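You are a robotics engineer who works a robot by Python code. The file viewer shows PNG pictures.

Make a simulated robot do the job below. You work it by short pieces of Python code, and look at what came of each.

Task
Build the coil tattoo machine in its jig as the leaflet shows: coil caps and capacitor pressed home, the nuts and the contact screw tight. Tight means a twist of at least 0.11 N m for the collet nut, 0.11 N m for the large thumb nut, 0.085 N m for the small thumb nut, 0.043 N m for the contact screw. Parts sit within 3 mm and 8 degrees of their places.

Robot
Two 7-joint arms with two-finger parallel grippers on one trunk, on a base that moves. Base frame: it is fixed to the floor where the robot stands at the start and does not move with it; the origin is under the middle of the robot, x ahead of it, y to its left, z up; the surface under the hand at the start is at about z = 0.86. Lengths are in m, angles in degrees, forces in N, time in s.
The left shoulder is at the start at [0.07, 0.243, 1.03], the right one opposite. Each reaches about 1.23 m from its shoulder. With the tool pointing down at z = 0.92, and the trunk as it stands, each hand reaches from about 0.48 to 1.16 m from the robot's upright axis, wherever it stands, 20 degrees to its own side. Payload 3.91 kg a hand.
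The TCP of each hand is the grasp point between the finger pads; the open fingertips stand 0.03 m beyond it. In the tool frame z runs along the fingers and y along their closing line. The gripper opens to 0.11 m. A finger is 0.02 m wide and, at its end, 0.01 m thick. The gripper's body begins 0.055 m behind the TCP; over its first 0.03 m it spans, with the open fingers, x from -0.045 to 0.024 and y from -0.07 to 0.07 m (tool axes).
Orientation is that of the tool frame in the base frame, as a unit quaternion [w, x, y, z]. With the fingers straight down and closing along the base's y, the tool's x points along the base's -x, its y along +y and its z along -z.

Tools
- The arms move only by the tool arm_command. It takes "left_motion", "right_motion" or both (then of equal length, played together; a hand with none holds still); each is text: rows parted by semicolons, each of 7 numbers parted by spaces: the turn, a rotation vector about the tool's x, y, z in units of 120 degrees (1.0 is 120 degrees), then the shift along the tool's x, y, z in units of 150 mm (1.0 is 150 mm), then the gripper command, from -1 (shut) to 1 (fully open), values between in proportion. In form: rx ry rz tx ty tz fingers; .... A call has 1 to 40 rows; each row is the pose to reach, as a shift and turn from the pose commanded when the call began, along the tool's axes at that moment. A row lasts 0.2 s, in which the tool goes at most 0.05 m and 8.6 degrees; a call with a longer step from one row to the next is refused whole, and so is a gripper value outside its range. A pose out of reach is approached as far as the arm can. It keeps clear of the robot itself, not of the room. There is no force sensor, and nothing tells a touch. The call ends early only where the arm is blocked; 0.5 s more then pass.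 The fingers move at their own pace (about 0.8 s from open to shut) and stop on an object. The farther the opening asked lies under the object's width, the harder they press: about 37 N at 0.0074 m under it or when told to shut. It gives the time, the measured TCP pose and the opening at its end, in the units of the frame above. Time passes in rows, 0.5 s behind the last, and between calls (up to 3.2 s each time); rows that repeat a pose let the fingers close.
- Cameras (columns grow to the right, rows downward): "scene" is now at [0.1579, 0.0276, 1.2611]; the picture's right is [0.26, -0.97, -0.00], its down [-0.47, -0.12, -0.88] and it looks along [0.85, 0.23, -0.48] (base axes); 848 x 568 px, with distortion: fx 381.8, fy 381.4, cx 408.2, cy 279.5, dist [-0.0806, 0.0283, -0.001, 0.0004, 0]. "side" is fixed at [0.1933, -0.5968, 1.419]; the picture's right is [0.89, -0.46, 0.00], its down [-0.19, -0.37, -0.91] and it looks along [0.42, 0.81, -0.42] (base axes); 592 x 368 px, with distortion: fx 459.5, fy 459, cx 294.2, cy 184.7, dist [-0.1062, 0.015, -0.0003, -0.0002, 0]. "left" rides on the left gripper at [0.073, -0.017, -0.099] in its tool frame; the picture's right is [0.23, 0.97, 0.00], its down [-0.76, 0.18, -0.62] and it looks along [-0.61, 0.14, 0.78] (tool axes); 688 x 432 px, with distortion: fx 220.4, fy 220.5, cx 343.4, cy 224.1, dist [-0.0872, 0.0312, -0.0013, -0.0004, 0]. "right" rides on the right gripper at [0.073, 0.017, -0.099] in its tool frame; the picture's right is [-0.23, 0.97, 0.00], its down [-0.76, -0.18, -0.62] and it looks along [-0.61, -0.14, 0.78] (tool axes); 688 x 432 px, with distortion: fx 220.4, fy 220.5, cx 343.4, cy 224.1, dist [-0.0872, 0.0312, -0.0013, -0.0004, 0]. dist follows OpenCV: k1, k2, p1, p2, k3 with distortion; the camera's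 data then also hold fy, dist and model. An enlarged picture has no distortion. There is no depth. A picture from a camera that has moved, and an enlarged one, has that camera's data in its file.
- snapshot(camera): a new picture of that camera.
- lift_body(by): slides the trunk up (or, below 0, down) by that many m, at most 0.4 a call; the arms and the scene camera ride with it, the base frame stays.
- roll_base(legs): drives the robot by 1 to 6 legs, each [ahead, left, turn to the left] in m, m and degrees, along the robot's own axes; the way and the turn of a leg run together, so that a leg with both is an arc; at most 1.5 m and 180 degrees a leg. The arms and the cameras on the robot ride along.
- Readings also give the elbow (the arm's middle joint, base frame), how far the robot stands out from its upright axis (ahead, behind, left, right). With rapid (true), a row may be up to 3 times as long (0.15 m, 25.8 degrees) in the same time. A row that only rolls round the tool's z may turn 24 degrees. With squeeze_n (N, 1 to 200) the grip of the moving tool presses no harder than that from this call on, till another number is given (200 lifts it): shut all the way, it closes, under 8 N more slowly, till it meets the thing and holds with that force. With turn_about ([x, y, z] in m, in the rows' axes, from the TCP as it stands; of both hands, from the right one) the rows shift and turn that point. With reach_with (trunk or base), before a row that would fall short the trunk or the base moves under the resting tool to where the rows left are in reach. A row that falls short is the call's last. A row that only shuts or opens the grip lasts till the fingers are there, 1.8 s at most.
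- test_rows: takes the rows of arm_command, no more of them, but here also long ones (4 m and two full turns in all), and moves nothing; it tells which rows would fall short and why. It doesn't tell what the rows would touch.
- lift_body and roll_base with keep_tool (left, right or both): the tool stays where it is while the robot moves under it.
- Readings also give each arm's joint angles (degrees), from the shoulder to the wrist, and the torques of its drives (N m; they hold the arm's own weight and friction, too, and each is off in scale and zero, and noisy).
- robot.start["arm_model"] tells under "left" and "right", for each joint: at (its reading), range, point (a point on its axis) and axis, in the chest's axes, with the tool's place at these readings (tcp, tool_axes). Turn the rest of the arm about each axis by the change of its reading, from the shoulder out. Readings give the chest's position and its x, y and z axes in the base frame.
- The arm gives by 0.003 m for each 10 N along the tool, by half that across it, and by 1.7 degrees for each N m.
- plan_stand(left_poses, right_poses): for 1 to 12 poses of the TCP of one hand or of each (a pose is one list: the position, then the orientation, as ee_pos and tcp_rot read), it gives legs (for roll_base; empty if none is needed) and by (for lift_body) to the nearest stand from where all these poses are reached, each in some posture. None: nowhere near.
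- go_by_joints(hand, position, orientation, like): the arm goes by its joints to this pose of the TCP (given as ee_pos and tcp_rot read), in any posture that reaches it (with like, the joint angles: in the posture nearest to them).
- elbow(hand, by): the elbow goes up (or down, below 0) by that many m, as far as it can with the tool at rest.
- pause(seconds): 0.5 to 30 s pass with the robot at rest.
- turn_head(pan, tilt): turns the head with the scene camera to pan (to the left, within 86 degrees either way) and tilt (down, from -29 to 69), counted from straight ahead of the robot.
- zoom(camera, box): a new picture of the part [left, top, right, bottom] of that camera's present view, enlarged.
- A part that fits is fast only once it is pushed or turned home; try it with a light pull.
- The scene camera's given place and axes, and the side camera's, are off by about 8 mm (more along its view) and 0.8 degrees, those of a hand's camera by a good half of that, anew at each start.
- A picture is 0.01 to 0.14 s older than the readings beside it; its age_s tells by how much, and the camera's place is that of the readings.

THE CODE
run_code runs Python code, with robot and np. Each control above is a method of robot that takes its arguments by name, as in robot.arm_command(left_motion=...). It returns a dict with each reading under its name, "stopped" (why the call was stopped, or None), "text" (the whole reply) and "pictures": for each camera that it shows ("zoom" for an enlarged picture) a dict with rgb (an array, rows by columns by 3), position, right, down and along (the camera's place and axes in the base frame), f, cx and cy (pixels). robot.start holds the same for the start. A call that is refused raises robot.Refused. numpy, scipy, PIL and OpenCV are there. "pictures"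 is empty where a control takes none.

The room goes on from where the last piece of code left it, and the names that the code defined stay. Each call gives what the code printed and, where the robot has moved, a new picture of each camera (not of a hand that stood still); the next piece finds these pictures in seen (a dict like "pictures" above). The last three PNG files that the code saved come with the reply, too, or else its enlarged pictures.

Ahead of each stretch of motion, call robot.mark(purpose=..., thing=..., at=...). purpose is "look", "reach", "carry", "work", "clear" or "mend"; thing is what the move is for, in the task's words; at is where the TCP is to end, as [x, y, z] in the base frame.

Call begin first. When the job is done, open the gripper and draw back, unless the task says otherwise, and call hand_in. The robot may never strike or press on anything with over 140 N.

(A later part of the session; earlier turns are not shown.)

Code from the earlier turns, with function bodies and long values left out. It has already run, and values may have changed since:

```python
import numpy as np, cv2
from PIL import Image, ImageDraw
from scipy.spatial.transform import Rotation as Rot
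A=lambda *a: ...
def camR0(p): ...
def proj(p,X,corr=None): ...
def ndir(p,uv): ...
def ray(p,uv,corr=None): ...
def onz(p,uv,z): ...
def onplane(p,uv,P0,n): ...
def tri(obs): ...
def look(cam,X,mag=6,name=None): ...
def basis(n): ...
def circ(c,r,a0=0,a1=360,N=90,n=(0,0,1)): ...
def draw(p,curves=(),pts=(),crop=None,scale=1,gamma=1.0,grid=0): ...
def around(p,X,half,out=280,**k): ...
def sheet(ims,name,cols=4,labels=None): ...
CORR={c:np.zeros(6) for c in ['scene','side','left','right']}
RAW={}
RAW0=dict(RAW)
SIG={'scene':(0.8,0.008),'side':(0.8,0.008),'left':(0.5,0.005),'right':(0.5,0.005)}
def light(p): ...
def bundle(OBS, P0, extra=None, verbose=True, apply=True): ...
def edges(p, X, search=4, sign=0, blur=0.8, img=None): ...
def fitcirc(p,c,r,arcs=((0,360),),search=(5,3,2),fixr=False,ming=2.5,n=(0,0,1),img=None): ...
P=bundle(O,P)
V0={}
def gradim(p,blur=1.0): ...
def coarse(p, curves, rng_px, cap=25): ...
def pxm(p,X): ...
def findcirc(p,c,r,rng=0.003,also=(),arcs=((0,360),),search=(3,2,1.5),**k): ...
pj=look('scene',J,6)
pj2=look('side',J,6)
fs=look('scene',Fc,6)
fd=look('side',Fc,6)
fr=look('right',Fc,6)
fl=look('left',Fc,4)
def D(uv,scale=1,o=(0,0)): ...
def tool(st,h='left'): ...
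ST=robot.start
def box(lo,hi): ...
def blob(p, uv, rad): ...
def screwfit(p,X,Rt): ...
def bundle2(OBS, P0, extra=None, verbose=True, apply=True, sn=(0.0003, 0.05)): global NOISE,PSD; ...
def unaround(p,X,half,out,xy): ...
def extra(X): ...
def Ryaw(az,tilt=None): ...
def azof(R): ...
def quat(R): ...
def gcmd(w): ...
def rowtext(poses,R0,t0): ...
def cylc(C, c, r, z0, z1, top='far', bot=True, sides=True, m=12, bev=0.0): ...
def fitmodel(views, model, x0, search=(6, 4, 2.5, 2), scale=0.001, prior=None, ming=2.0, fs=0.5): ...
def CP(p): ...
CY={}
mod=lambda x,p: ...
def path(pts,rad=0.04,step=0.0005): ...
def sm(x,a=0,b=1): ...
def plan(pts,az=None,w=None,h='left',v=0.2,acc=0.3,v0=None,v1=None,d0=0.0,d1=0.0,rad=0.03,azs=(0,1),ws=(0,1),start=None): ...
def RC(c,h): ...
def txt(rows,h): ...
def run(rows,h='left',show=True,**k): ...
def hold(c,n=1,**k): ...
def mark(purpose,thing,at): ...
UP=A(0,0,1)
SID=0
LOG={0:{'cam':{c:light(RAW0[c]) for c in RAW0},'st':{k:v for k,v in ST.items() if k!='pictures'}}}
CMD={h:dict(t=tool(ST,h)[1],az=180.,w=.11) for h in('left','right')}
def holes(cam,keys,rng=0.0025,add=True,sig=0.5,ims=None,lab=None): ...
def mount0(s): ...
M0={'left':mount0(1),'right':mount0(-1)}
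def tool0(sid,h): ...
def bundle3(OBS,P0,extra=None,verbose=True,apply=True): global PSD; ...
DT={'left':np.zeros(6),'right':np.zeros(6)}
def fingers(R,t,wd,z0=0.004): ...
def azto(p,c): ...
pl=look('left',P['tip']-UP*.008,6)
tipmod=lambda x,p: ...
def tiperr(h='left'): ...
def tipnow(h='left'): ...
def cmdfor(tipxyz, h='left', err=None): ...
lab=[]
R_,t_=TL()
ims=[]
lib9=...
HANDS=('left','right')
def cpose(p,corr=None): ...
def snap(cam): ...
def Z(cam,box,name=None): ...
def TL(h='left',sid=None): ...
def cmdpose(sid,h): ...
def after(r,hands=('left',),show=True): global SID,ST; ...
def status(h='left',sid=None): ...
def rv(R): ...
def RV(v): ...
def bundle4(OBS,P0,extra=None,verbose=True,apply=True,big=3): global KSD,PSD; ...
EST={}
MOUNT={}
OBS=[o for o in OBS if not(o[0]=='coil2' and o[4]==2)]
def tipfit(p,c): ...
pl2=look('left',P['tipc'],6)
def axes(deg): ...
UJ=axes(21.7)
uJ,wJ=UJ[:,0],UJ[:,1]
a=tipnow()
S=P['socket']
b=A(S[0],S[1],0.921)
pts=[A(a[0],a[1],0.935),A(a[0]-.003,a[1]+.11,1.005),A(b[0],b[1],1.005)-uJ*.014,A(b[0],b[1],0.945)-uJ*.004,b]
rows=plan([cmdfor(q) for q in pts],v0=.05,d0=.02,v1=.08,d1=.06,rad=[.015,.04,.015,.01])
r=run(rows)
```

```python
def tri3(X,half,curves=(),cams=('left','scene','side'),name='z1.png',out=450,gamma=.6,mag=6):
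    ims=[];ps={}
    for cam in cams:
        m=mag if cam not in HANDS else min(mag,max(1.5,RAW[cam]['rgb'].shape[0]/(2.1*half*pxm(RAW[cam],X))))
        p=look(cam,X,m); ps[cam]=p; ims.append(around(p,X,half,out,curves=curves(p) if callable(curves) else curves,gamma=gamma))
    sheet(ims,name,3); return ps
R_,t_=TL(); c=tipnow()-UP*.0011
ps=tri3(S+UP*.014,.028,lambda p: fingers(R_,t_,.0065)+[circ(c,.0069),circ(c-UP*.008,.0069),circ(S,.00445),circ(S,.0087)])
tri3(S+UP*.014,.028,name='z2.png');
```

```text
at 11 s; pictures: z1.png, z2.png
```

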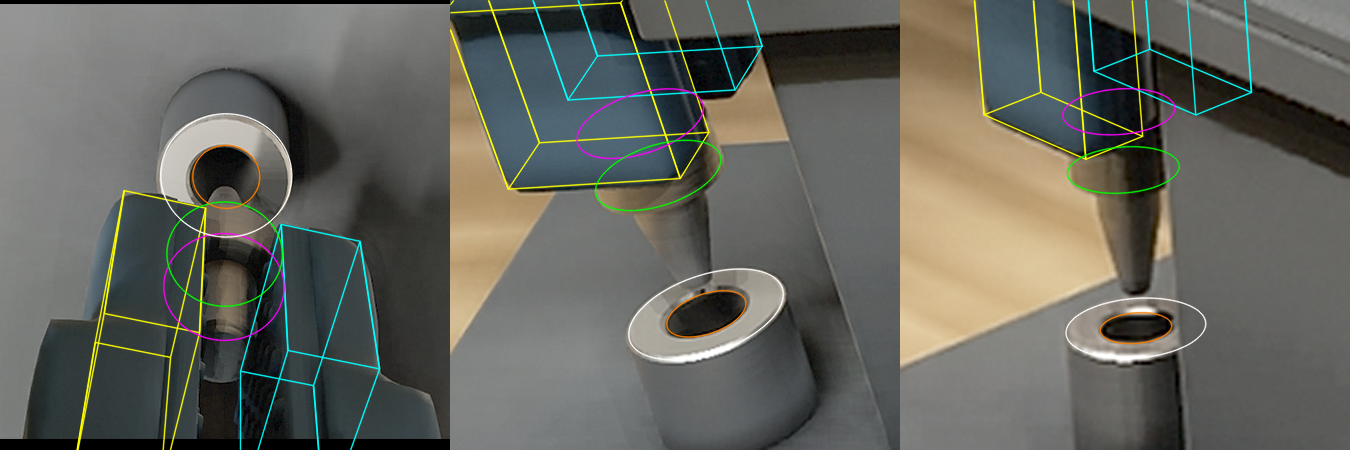

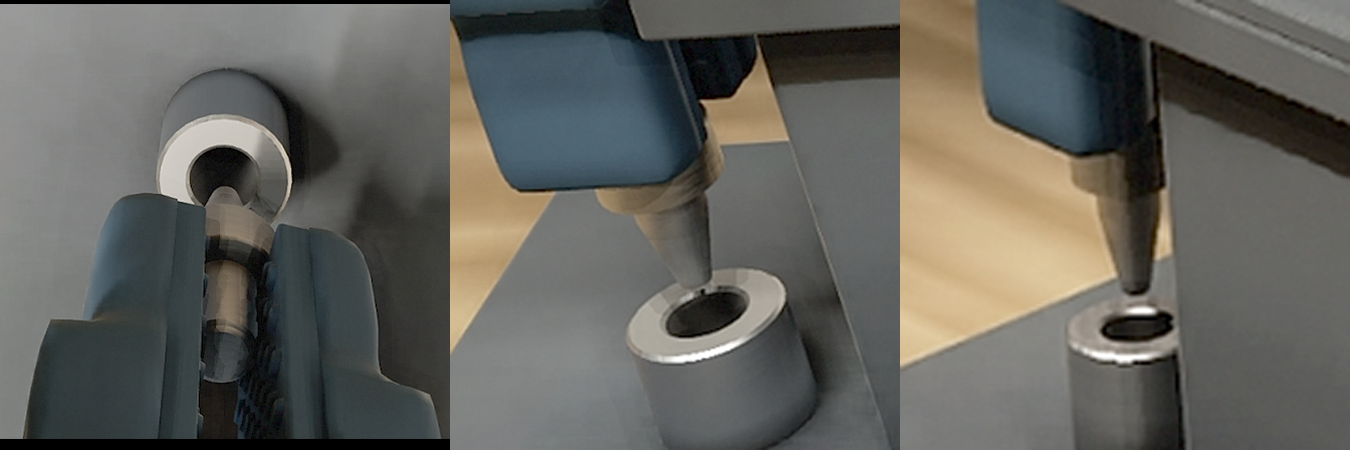

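```python
p=ps['left']; c,rf,e,E=findcirc(p,P['socket'],.00445,.002,arcs=((azto(p,S)-120,azto(p,S)+120),)); print((c-S)*1e3,rf,e)
OBS.append(('socket',light(p),proj(p,c),1.0,SID,None))
a=tipnow(); tg=A(a[0]+.0002,a[1],0.8903+.0091+.0003)
rows=plan([cmdfor(tg)],v=.03,acc=.1)
r=run(rows)
R_,t_=TL(); c=tipnow()-UP*.0011
ps=tri3(S+UP*.008,.022,lambda p: fingers(R_,t_,.0065)+[circ(c-UP*.008,.0069),circ(S,.0087)],gamma=.5)
```

```text
[-0.3863 -0.254   0.    ] 0.0045215806630622985 0.3795711737824279
#5 t=13.1 left cmd [508.3 465.3 927.8] az 111.5 read-cmd [-0.7  0.6  1.6] [0.   0.41 0.01] cam-cmd [0.  0.8 0.9] [-0.03  0.26 -0.08] w 0.0064 stopped None
   q [93.0, 88.1, -80.4, 131.9, 98.4, -99.4, -24.0] tq [12.81, -1.48, 15.8, 0.35, 0.0, -0.01, 0.21] chest z 1.0293 [140.0, -190.0]
at 13 s; pictures: scene, left, side, z1.png
```

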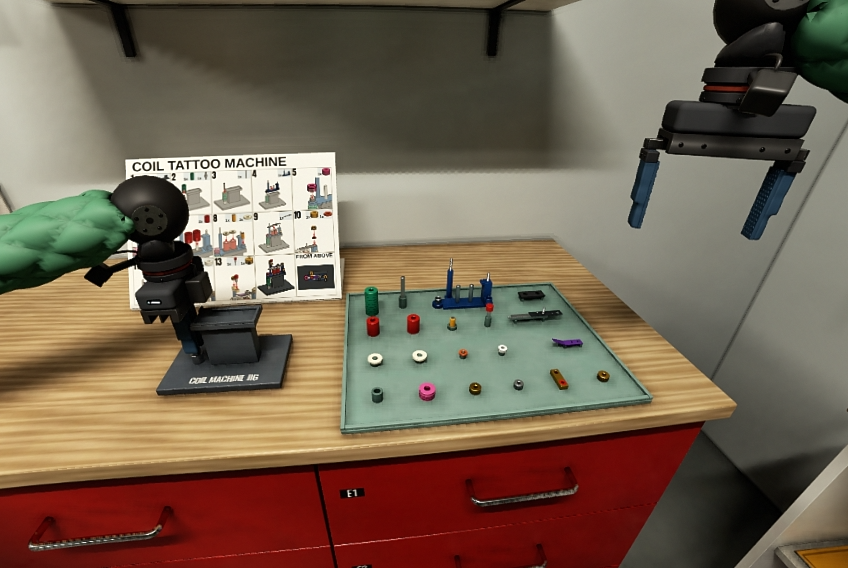

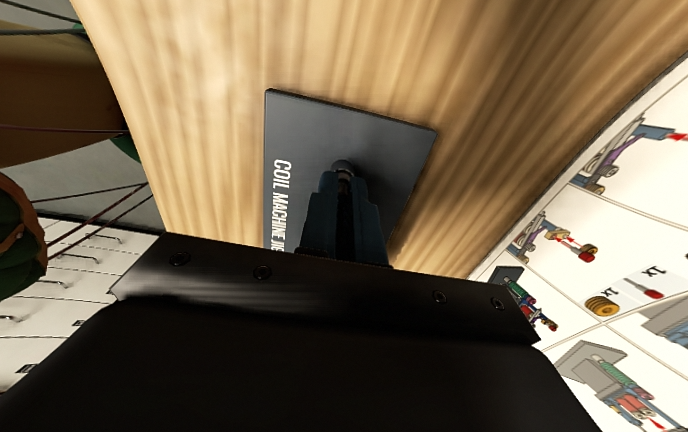

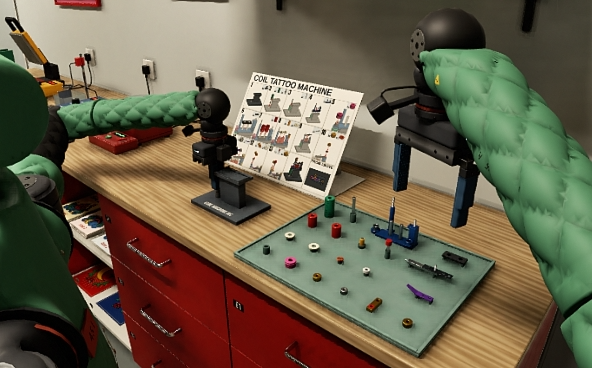

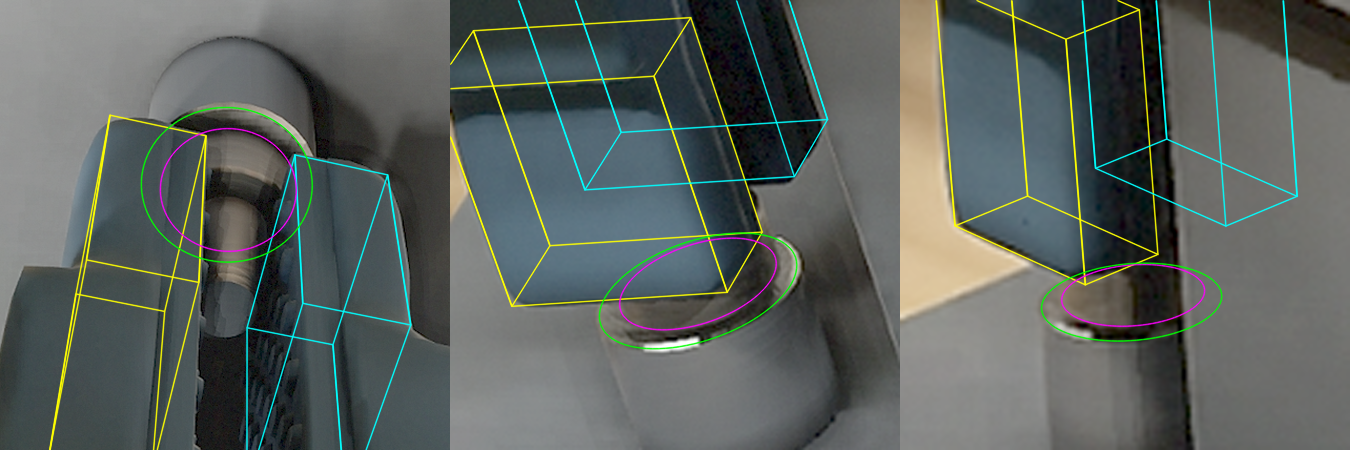

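```python
for k,(a,b) in {'BR':((340,298),(320,199)),'TR':((334,152),(363,94)),'BL':((129,308),(223,161)),'TL':((124,158),(254,71))}.items():
    X,e=tri([(RAW0['scene'],a),(RAW0['side'],b)]); print(k,X,e,((X-S)@UJ*1e3).round(0))
for k in ['grip','coil1','collet','pink']: print(k,((P[k]-S)@UJ*1e3).round(0))
```

```text
BR [0.734  0.3219 0.8792] [0.49, 0.49] [217. 158. -11.]
TR [0.894  0.3855 1.1236] [0.88, 0.88] [217. 330. 234.]
BL [0.6094 0.7314 0.8599] [0.99, 0.99] [-209.  194.  -30.]
TL [0.7488 0.785  1.1254] [0.16, 0.16] [-208.  343.  236.]
grip [277. 119.  27.]
coil1 [277.  54.   5.]
collet [405. 129.  -5.]
pink [ 346. -100.   -9.]
at 13 s; pictures: none, as the robot has not moved
```

```python
def JP(u,w,z): return A(S[0],S[1],0)+uJ*u+wJ*w+UP*z
mark('clear','tip',tipnow()+UP*.10)
r=run(hold(CMD['left'],1,w=0.022),show=False)
a=tipnow(); G=P['grip']; b=A(G[0],G[1],0.927)
pts=[A(a[0],a[1],0.925),A(a[0],a[1],0.99)-uJ*.006,A(b[0],b[1],0.985),b]
rows=plan([cmdfor(q) for q in pts],w=.045,v0=.07,d0=.015,rad=[.01,.015,.03],ws=(.2,.8))
for q in rows: print(((q['t']-S-UP*.03)@UJ*1e3).round(0),end=' ')
mark('reach','grip',A(G[0],G[1],.927))
r=run(rows)
ims=[];lab=[]
holes('left',['grip'],ims=ims,lab=lab)
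R_,t_=TL()
ps=tri3(G,.04,lambda p: fingers(R_,t_,.045)+[circ(G,.0123)],gamma=.6)
pt=[look(c,S+UP*.012) for c in('scene','side')]
x,e=fitmodel(pt[:1],lambda x,p: tipmod(A(x[0],x[1],.00397,x[2],x[2]+.0138,.0069),p),[S[0],S[1],.8983],prior=[.02,.02,1e-5]); print(x*1e3,S*1e3,e)
sheet([around(p,S+UP*.012,.022,400,curves=tipmod(A(x[0],x[1],.00397,x[2],x[2]+.0138,.0069),p),gamma=.6) for p in pt],'z2.png')
```

```text
[ 0.  1. 13.] [ 0.  1. 27.] [-1.  1. 49.] [-4.  1. 83.] [23. 14. 98.] [59. 29. 97.] [94. 43. 96.] [130.  58.  96.] [165.  73.  95.] [201.  88.  95.] [236. 103.  93.] [269. 117.  82.] [277. 120.  57.] [277. 120.  41.] [277. 120.  35.] #7 t=17.6 left cmd [721.2 252.3 955.1] az 111.5 read-cmd [-2.   0.4  1.1] [-0.03  0.16 -0.06] cam-cmd [-1.  -1.5  0.7] [-0.08  0.19 -0.14] w 0.0451 stopped None
   q [97.0, 53.1, -85.1, 110.9, 97.4, -98.1, -10.1] tq [34.39, -2.14, 18.1, 0.37, -0.02, -0.14, 0.19] chest z 1.0318 [160.0, -180.0]
left grip [1.01 0.28 0.  ] 4.5 0.14 
[507.383  465.2087 898.3003] [506.8756 465.2585 889.9226] [(0.45, 1.0)]
at 18 s; pictures: scene, left, side, z1.png, z2.png
```

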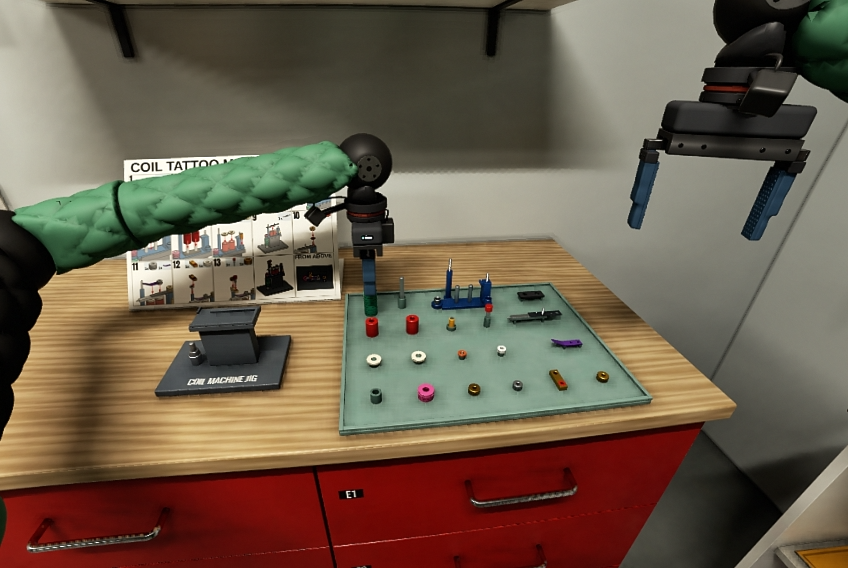

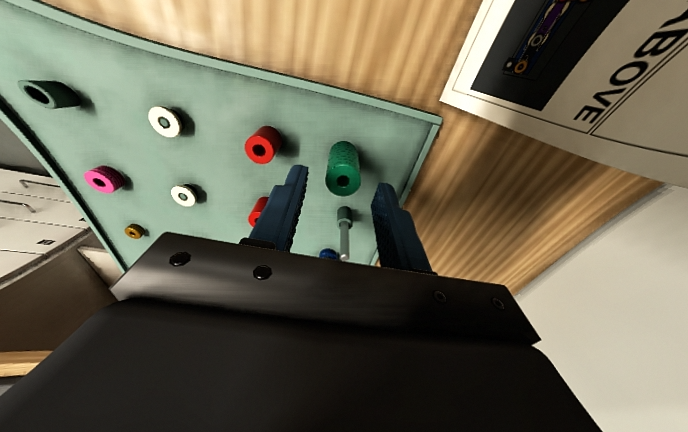

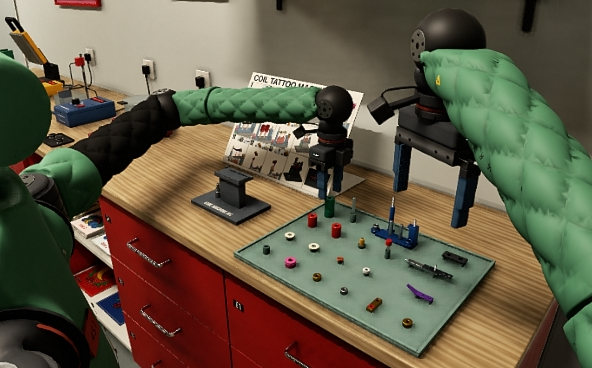

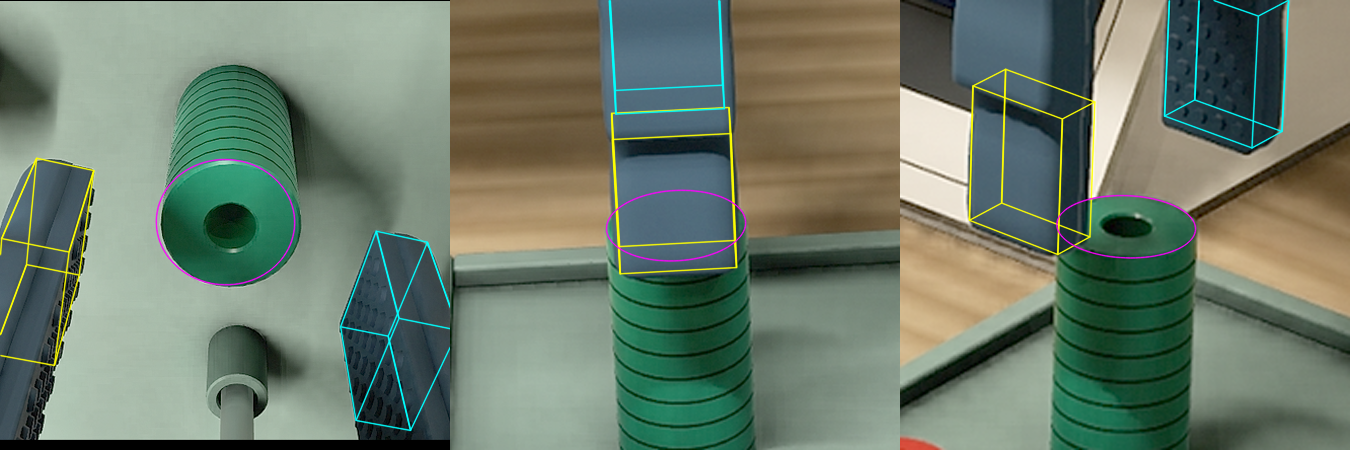

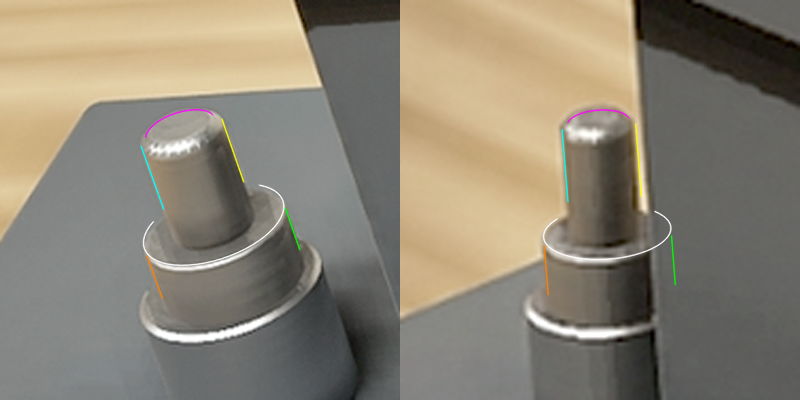

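```python
holes('left',['pink','cap1','cap2','coil1','brass1'],rng=.003)
P.update(bundle4(OBS,P,extra))
for s in (0,1,2,4,7): status('left',s)
G=P['grip']; S=P['socket']; print(G,S)
tg=A(G[0],G[1],0.8975)
rows=plan([cmdfor(tg)],w=.038,v=.07,acc=.2); rows+=hold(rows[-1],1,w=0.0)
r=run(rows,squeeze_n=15)
R_,t_=TL()
ps=tri3(G-UP*.015,.04,lambda p: fingers(R_,t_,r['left_grip_width'])+[circ(G,.0123)],gamma=.6)
c,rf,e,E=findcirc(ps['left'],G,.00444,.002); print((c-G)*1e3,rf,e)
```

```text
left pink [0.71 0.44 0.  ] 4.54 0.14 
left cap1 [0.64 0.45 0.  ] 4.37 0.06 
left cap2 [0.76 0.49 0.  ] 4.36 0.07 
left coil1 [0.7  0.34 0.  ] 4.59 0.07 
left brass1 [1.01 0.86 0.  ] 2.82 0.19 
scene rot [-0.07 -0.   -0.31] t [-3.8 -8.7 -3.3] sd [0.08 0.06 0.04] [0.7 0.9 0.9] rms 0.42
side rot [-0.47 -0.43 -0.17] t [ 1.4 -0.   4.5] sd [0.06 0.06 0.07] [1.1 1.1 1.5] rms 0.49
left rot [-0.34 -0.28 -0.01] t [2.  2.1 0.1] sd [0.08 0.05 0.04] [0.1 0.2 0.3] rms 0.27
right rot [-0.15  0.61 -0.64] t [-4.2 -1.1 -3.4] sd [0.1  0.05 0.04] [0.1 0.2 0.3] rms 0.56
   #0 est left tip [ 677.18  431.59 1118.21] tcp err [ 0.11  0.48 -0.29] deg [0.02 0.06 0.05] tip err [ 0.08  0.49 -0.29]
   #1 est left tip [515.2  171.87 922.93] tcp err [-1.48  0.19  2.33] deg [ 0.18 -0.03  0.01] tip err [-1.47  0.28  2.33]
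   #2 est left tip [516.01 171.22 893.76] tcp err [-1.2   0.02  1.73] deg [0.15 0.08 0.02] tip err [-1.25  0.09  1.73]
   #4 est left tip [507.79 466.38 920.09] tcp err [-0.13  1.05  0.98] deg [-0.03  0.32 -0.02] tip err [-0.3   1.04  0.99]
   #7 est left tip [719.5  251.76 925.93] tcp err [-1.63 -0.49  0.83] deg [-0.05  0.17 -0.02] tip err [-1.72 -0.51  0.83]
[0.7202 0.2524 0.9166] [0.5072 0.4662 0.8894]
#8 t=19.8 left cmd [722.  252.9 926.7] az 111.5 read-cmd [ 0.5 -0.5  1.7] [ 0.06  0.09 -0.06] cam-cmd [-1.1  0.6  1.6] [-0.08  0.09 -0.13] w 0.0244 stopped None
   q [94.9, 53.5, -85.6, 111.4, 95.4, -96.5, -10.2] tq [34.99, -0.82, 18.43, 0.42, 0.02, -0.12, 0.17] chest z 1.0318 [160.0, -180.0]
[-0.1036 -0.2814  0.    ] 0.004511976437772862 0.1619898479534658
at 20 s; pictures: scene, left, side, z1.png
```

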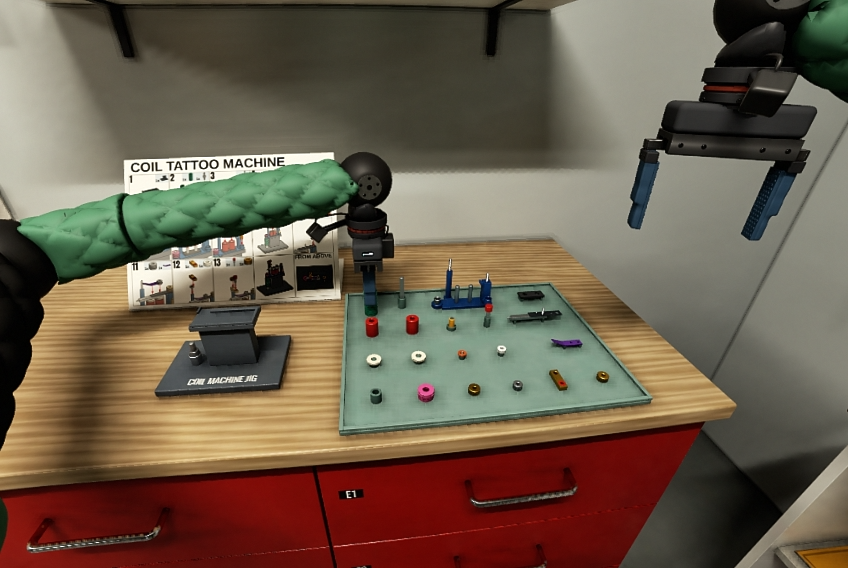

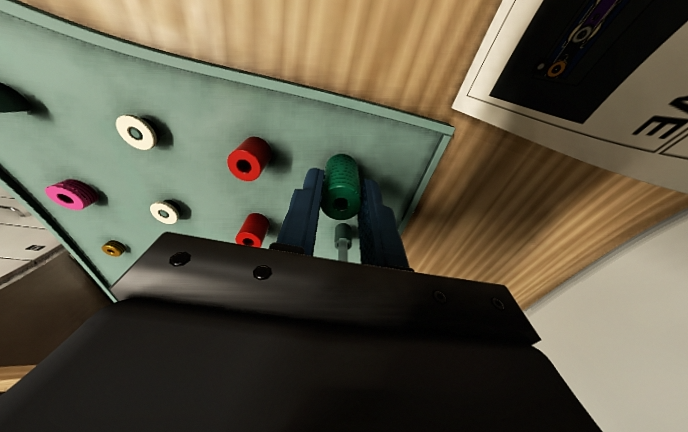

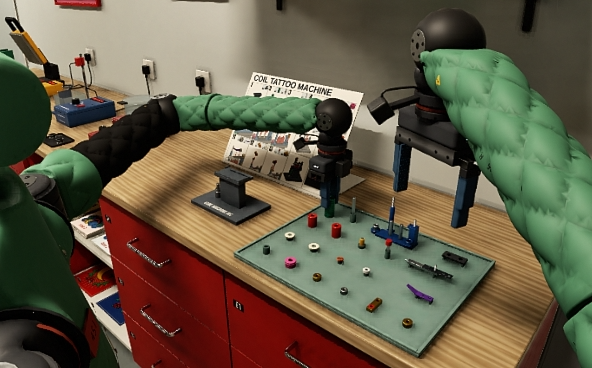

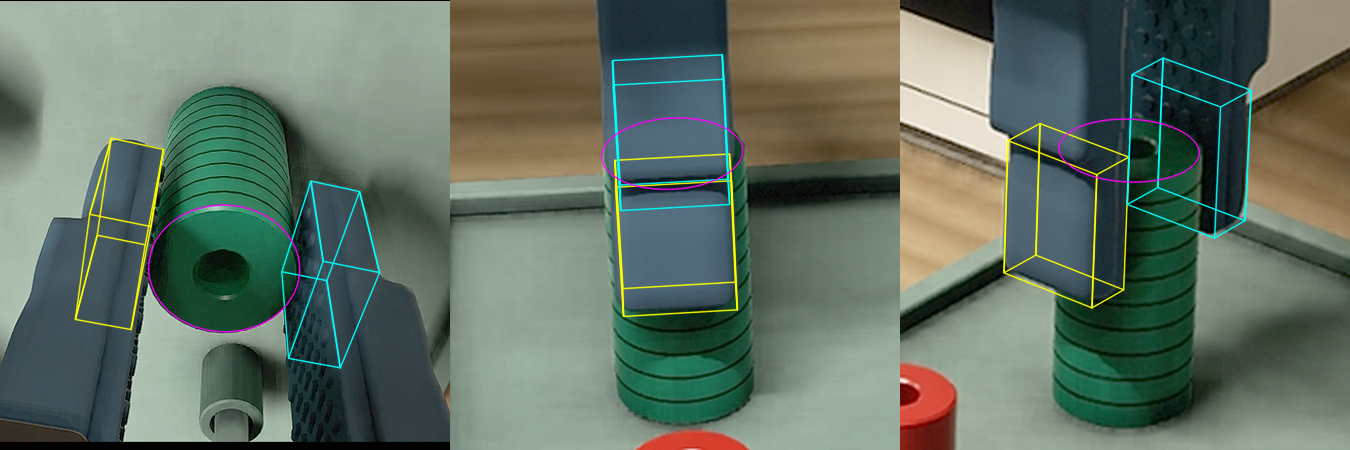

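```python
EJ=A(-.0003,.00104,.0010)
def show(rows):
    print(len(rows),' '.join(str(((q['t']-A(S[0],S[1],0)-UP*.03)@UJ*1e3).round(0).astype(int).tolist()).replace(' ','') for q in rows))
def via(pts,e1,h='left'):
    # fingertip waypoints -> commands, the bias going over from the present one to e1
    e0=tiperr(h); a=tipnow(h); L=np.cumsum([np.linalg.norm(A(q)-A(p)) for p,q in zip([a]+list(pts),pts)]); d=np.linalg.norm((A(pts[-1])-a)[:2])+1e-9
    return [A(q)+UP*.03-(e0+(A(e1)-e0)*min(1,np.linalg.norm((A(q)-a)[:2])/d)) for q in pts]
def setbias(e,h='left'):
    Rc=RC(CMD[h],h); R,t=EST[SID,h]; EST[SID,h]=(R,CMD[h]['t']+Rc[:,2]*.03+A(e)-R[:,2]*.03)
HG=tipnow()[2]-.8672
a=tipnow(); b=JP(0,0,.9148+HG)
pts=[A(a[0],a[1],1.0),JP(-.016,0,1.005),JP(-.005,0,b[2]+.006),b]
rows=plan(via(pts,EJ),v0=.06,d0=.01,v1=.08,d1=.05,rad=[.04,.015,.005]); show(rows)
mark('carry','grip',JP(0,0,.898+HG+.03))
r=run(rows); EST[SID,'left']=(EST[4,'left'][0],EST[SID,'left'][1]); setbias(EJ)
R_,t_=TL(); c=tipnow()
ps=tri3(JP(0,0,.918),.032,lambda p: fingers(R_,t_,.0244)+cylc(CP(p),c,.0123,c[2]-HG,c[2]-HG+.0495)+tipmod(A(S[0],S[1],.00397,.8978,.9116,.0069),p),gamma=.6)
```

```text
17 [278,121,902] [278,121,916] [278,121,940] [274,119,975] [245,107,995] [210,93,1000] [175,78,1001] [139,64,1001] [104,49,1002] [68,34,1003] [33,20,1003] [3,7,1003] [-12,0,992] [-9,0,977] [-6,0,962] [-2,0,949] [1,0,944]
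#9 t=23.6 left cmd [507.5 465.1 974.1] az 111.5 read-cmd [-0.5  0.8  1.4] [-0.09  0.06 -0.06] cam-cmd [-1.2 -0.5  0.3] [-0.07  0.1  -0.04] w 0.0243 stopped None
   q [97.8, 87.0, -79.2, 130.7, 102.4, -103.6, -23.3] tq [13.43, -4.31, 15.33, -1.2, -0.07, -0.05, 0.16] chest z 1.027 [140.0, -190.0]
at 24 s; pictures: scene, left, side, z1.png
```

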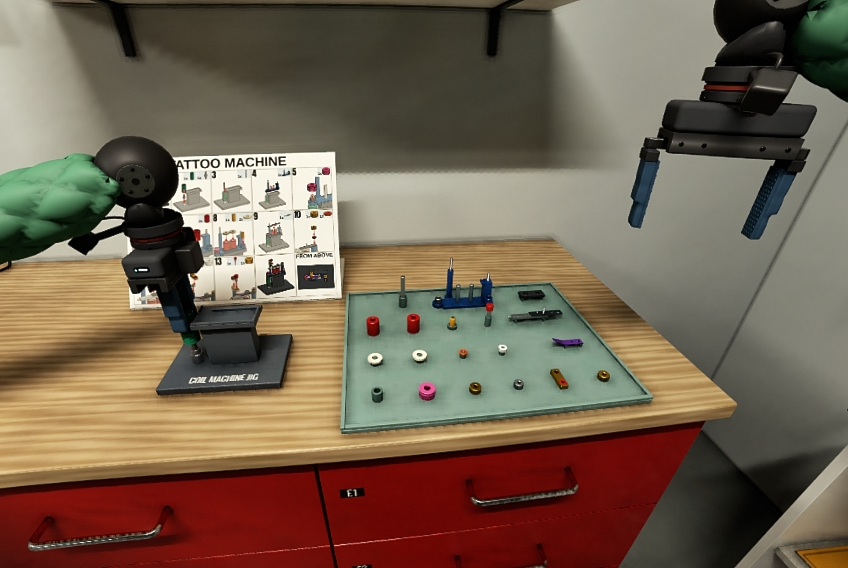

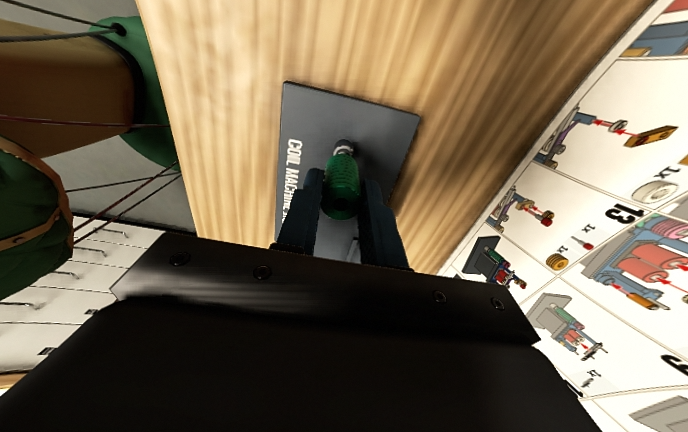

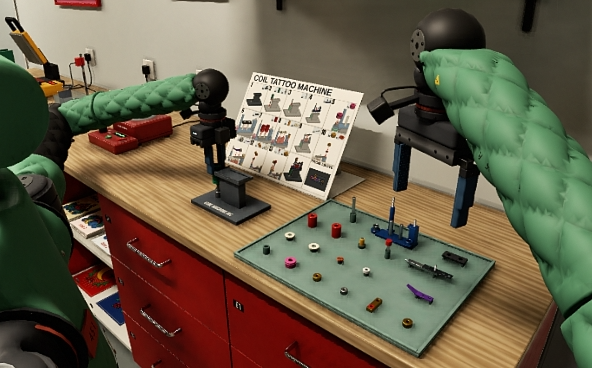

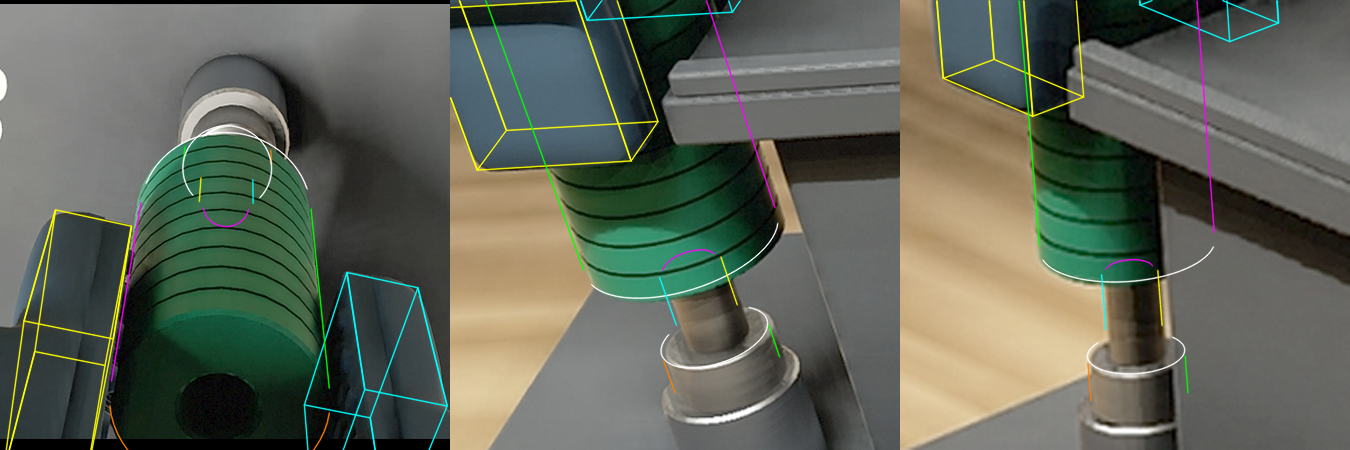

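```python
holes('scene',['pink','brass2','coil1','collet'],add=False)
holes('side',['pink','brass2','coil1','collet'],add=False)
def fitxy(p,m,c,rng=.002,search=(3,2)):
    # m(c,p)->curves ; shift in the level plane that fits picture p
    c=A(c); sh,_=coarse(p,m(c,p),rng*pxm(p,c)); c1=onz(p,proj(p,c)+sh,c[2])
    x,e=fitmodel([p],lambda x,p:m(A(x[0],x[1],c[2]),p),c1[:2],search=search); return A(x[0],x[1],c[2]),e
def uw(d): return (A(d)@UJ*1e3).round(2)
sockm=lambda c,p: cylc(CP(p),c,.0088,c[2]-.0165,c[2],top=None,sides=(True if p['cam']!='side' else -1),bot=p['cam']!='side')+[circ(c-UP*.0003,.0088,azto(p,c)-70,azto(p,c)+(70 if p['cam']!='side' else 20),30)]
tipm=lambda c,p: cylc(CP(p),c,.00397,c[2]+.002,c[2]+.008,top=None,bot=False)+cylc(CP(p),c,.0069,c[2]-.008,c[2],top=None,bot=False,sides=(True if p['cam']!='side' else -1))+[circ(c,.0069,azto(p,c)-90,azto(p,c)+(90 if p['cam']!='side' else 30),30)]
gm=lambda c,p: cylc(CP(p),c,.0123,c[2],c[2]+.018,top=None,sides=(True if p['cam']!='side' else -1),bot=False)+[circ(c,.0123,azto(p,c)-80,azto(p,c)+(80 if p['cam']!='side' else 15),30)]
for cam in('left','scene','side'):
    p=look(cam,JP(0,0,.90))
    for nm,m,c0 in [('sock',sockm,JP(0,0,.8897)),('tip',tipm,JP(0,0,.8978)),('grip',gm,JP(0,0,.9148))]:
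        if cam=='left' and nm=='tip': continue
        c,e=fitxy(p,m,c0); print(cam,nm,uw(c-c0),e)
```

```text
scene pink [-0.03 -0.04  0.  ] 4.57 0.08 
scene brass2 [-0.03 -0.05  0.  ] 2.86 0.16 
scene coil1 [ 0.   -0.11  0.  ] 4.56 0.14 
scene collet [ 0.03 -0.07  0.  ] 4.65 0.18 
side pink [0.02 0.01 0.  ] 4.53 0.14 
side brass2 [-0.01 -0.03  0.  ] 2.86 0.1 
side coil1 [0.11 0.07 0.  ] 4.51 0.16 
side collet [-0.01 -0.23  0.  ] 4.58 0.18 
left sock [-1.22  0.7   0.  ] [(0.54, 1.0)]
left grip [ 0.29 -0.1   0.  ] [(0.64, 0.98)]
scene sock [ 0.34 -0.53  0.  ] [(0.5, 0.99)]
scene tip [ 0.83 -0.53  0.  ] [(0.16, 1.0)]
scene grip [ 1.16 -0.8   0.  ] [(0.2, 0.95)]
side sock [ 0.59 -0.52  0.  ] [(0.04, 1.0)]
side tip [-0.08  0.53  0.  ] [(0.26, 1.0)]
side grip [ 1.01 -0.71  0.  ] [(0.13, 1.0)]
at 24 s; pictures: 255_zoom.png, 256_zoom.png, 257_zoom.png
```

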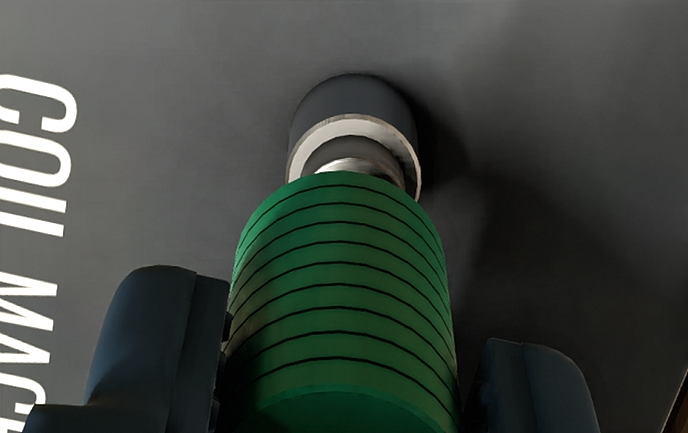

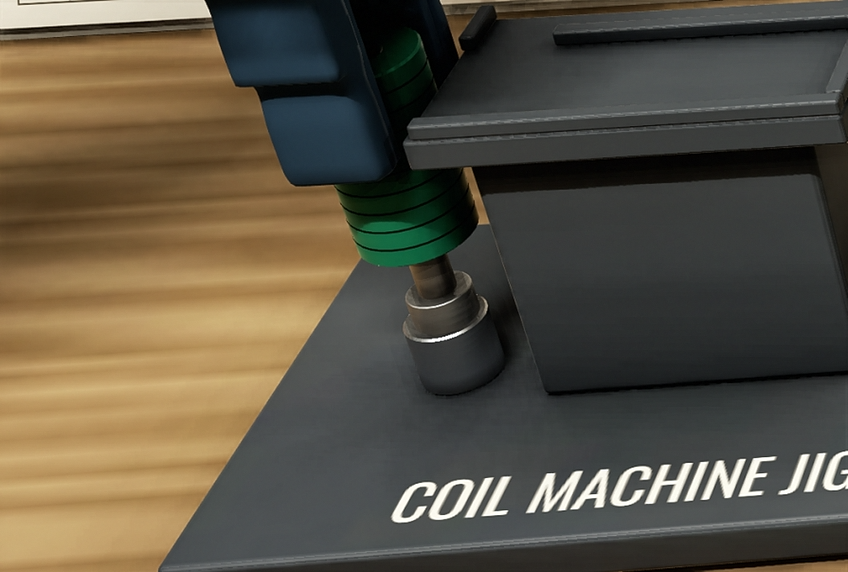

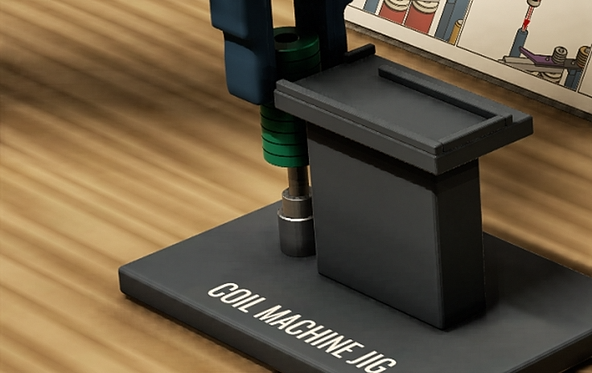

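```python
a=tipnow(); d=-uJ*.0007+wJ*.0005
rows=plan([cmdfor(a+d-UP*.001),cmdfor(a+d-UP*(.9148-.8982))],v=.02,acc=.1,rad=.001)
r=run(rows)
R_,t_=TL(); c=tipnow()
ps=tri3(JP(0,0,.905),.028,lambda p: cylc(CP(p),c,.0123,c[2]-HG,c[2]-HG+.0495)+sockm(JP(0,0,.8897),p),gamma=.6)
for cam in('left','scene','side'):
    c0=JP(0,0,.8982); c,e=fitxy(ps[cam],gm,c0); print(cam,uw(c-c0),e)
```

```text
#10 t=24.9 left cmd [507.7 465.9 957.5] az 111.5 read-cmd [ 0.1 -0.5  2.8] [ 0.06  0.09 -0.06] cam-cmd [-1.4 -1.6  2.3] [-0.1   0.04 -0.04] w 0.0243 stopped None
   q [96.4, 87.4, -79.9, 131.2, 101.0, -102.1, -23.6] tq [13.28, -3.04, 15.59, -0.79, -0.03, -0.02, 0.2] chest z 1.027 [140.0, -190.0]
left [-0.41  0.32  0.  ] [(0.53, 1.0)]
scene [0.55 0.45 0.  ] [(0.23, 1.0)]
side [-0.73  0.66  0.  ] [(0.17, 1.0)]
at 25 s; pictures: scene, left, side, z1.png
```

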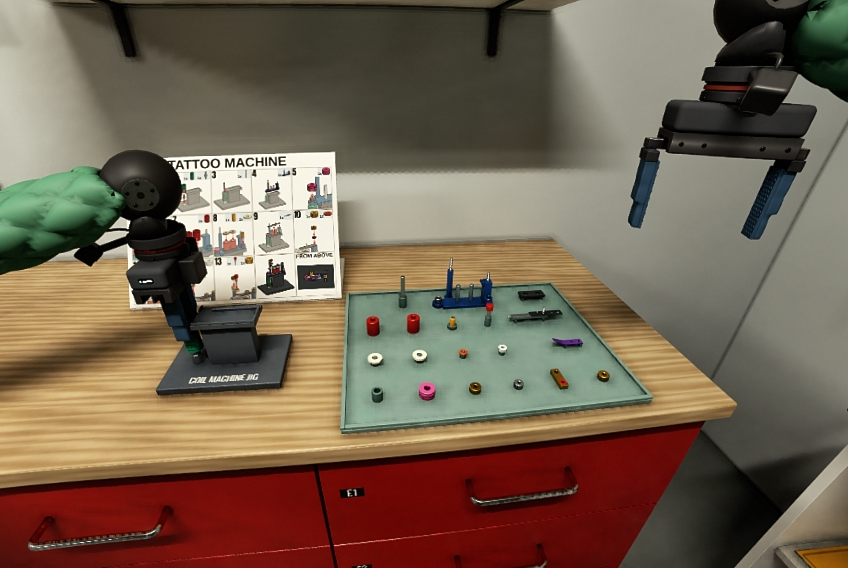

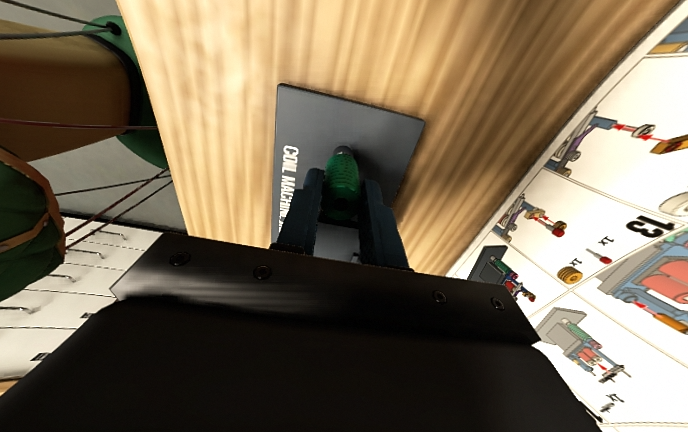

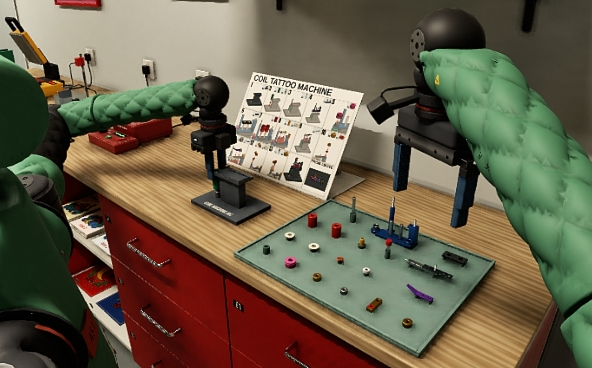

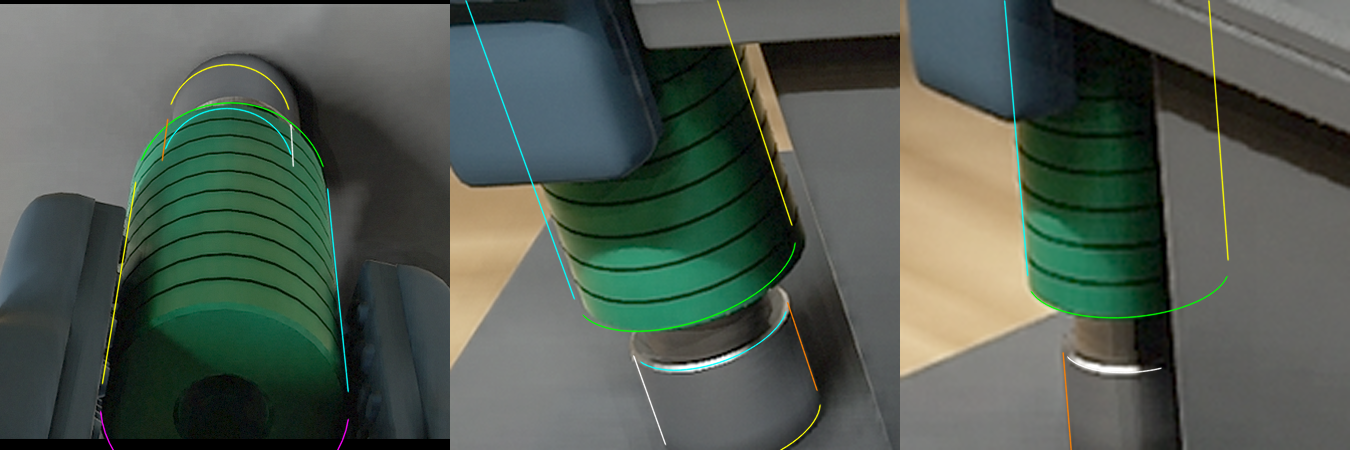

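```python
def rod(C,a,b,r,t0=0,t1=1,sides=(1,-1),N=16):
    a=A(a);b=A(b); ax=(b-a)/np.linalg.norm(b-a); out=[]
    v=A(C)-a; v-=ax*(v@ax); d=np.linalg.norm(v); v/=d; s_=np.cross(ax,v); cs=r/d; sn=np.sqrt(1-cs*cs)
    for s in sides: out.append(a+np.outer(np.linspace(t0,t1,N),b-a)+r*(cs*v+s*sn*s_))
    return out
def roddome(p,a,b,r,bev=.0008):
    # far rim of the flat top of a rod
    az=azto(p,b); return [circ(A(b)-UP*bev*.35,r-bev*.75,az+125,az+235,14)]
vs=[look('scene',A(.756,.2,.905)),look('side',A(.756,.2,.905))]
tm=lambda x,p: rod(CP(p),(x[0],x[1],.8875),x[2:5],x[5],.12,.93)+roddome(p,None,x[2:5],x[5])
x,e=fitmodel(vs,tm,[.756,.2,.756,.2,.932,.004]); print(x*1e3,e); TUBE=x
sheet([around(p,A(.756,.2,.905),.035,450,curves=tm(x,p)) for p in vs],'z2.png')
mark('clear','grip',tipnow()+UP*.08)
r=run(hold(CMD['left'],1,w=0.036),show=False)
a=tipnow(); T=A(x[2:5]); b=A(T[0],T[1],0.940)
pts=[A(a[0],a[1],0.99),A(b[0],b[1],0.99),b]
rows=plan(via(pts,A(-.0017,-.0005,.0009)),w=.024,v0=.07,d0=.02,rad=[.018,.025],ws=(.3,.8)); show(rows)
mark('reach','tube',A(T[0],T[1],.943))
r=run(rows); EST[SID,'left']=(EST[7,'left'][0],EST[SID,'left'][1]); setbias((-.0017,-.0005,.0009))
R_,t_=TL()
ps=tri3(T,.03,lambda p: fingers(R_,t_,.024)+tm(TUBE,p),gamma=.6)
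```

```text
[756.5621 202.2102 756.6019 202.0992 932.7946   3.9661] [(0.06, 1.0), (0.07, 1.0)]
16 [0,0,933] [0,0,946] [0,0,964] [12,5,986] [46,19,989] [82,33,989] [117,47,989] [152,61,989] [187,75,989] [223,90,989] [258,104,989] [293,118,989] [326,131,983] [338,136,961] [338,136,945] [338,136,939]
#12 t=30.1 left cmd [758.3 202.6 969.1] az 111.5 read-cmd [-1.8 -0.3  2.1] [0.03 0.25 0.1 ] cam-cmd [-0.1 -0.9  2.2] [ 0.09  0.1  -0.01] w 0.0242 stopped None
   q [98.2, 46.3, -85.5, 105.0, 97.9, -98.5, -8.9] tq [38.79, -1.1, 18.52, -0.06, -0.01, -0.18, 0.15] chest z 1.0295 [160.0, -180.0]
at 30 s; pictures: scene, left, side, z2.png, z1.png
```

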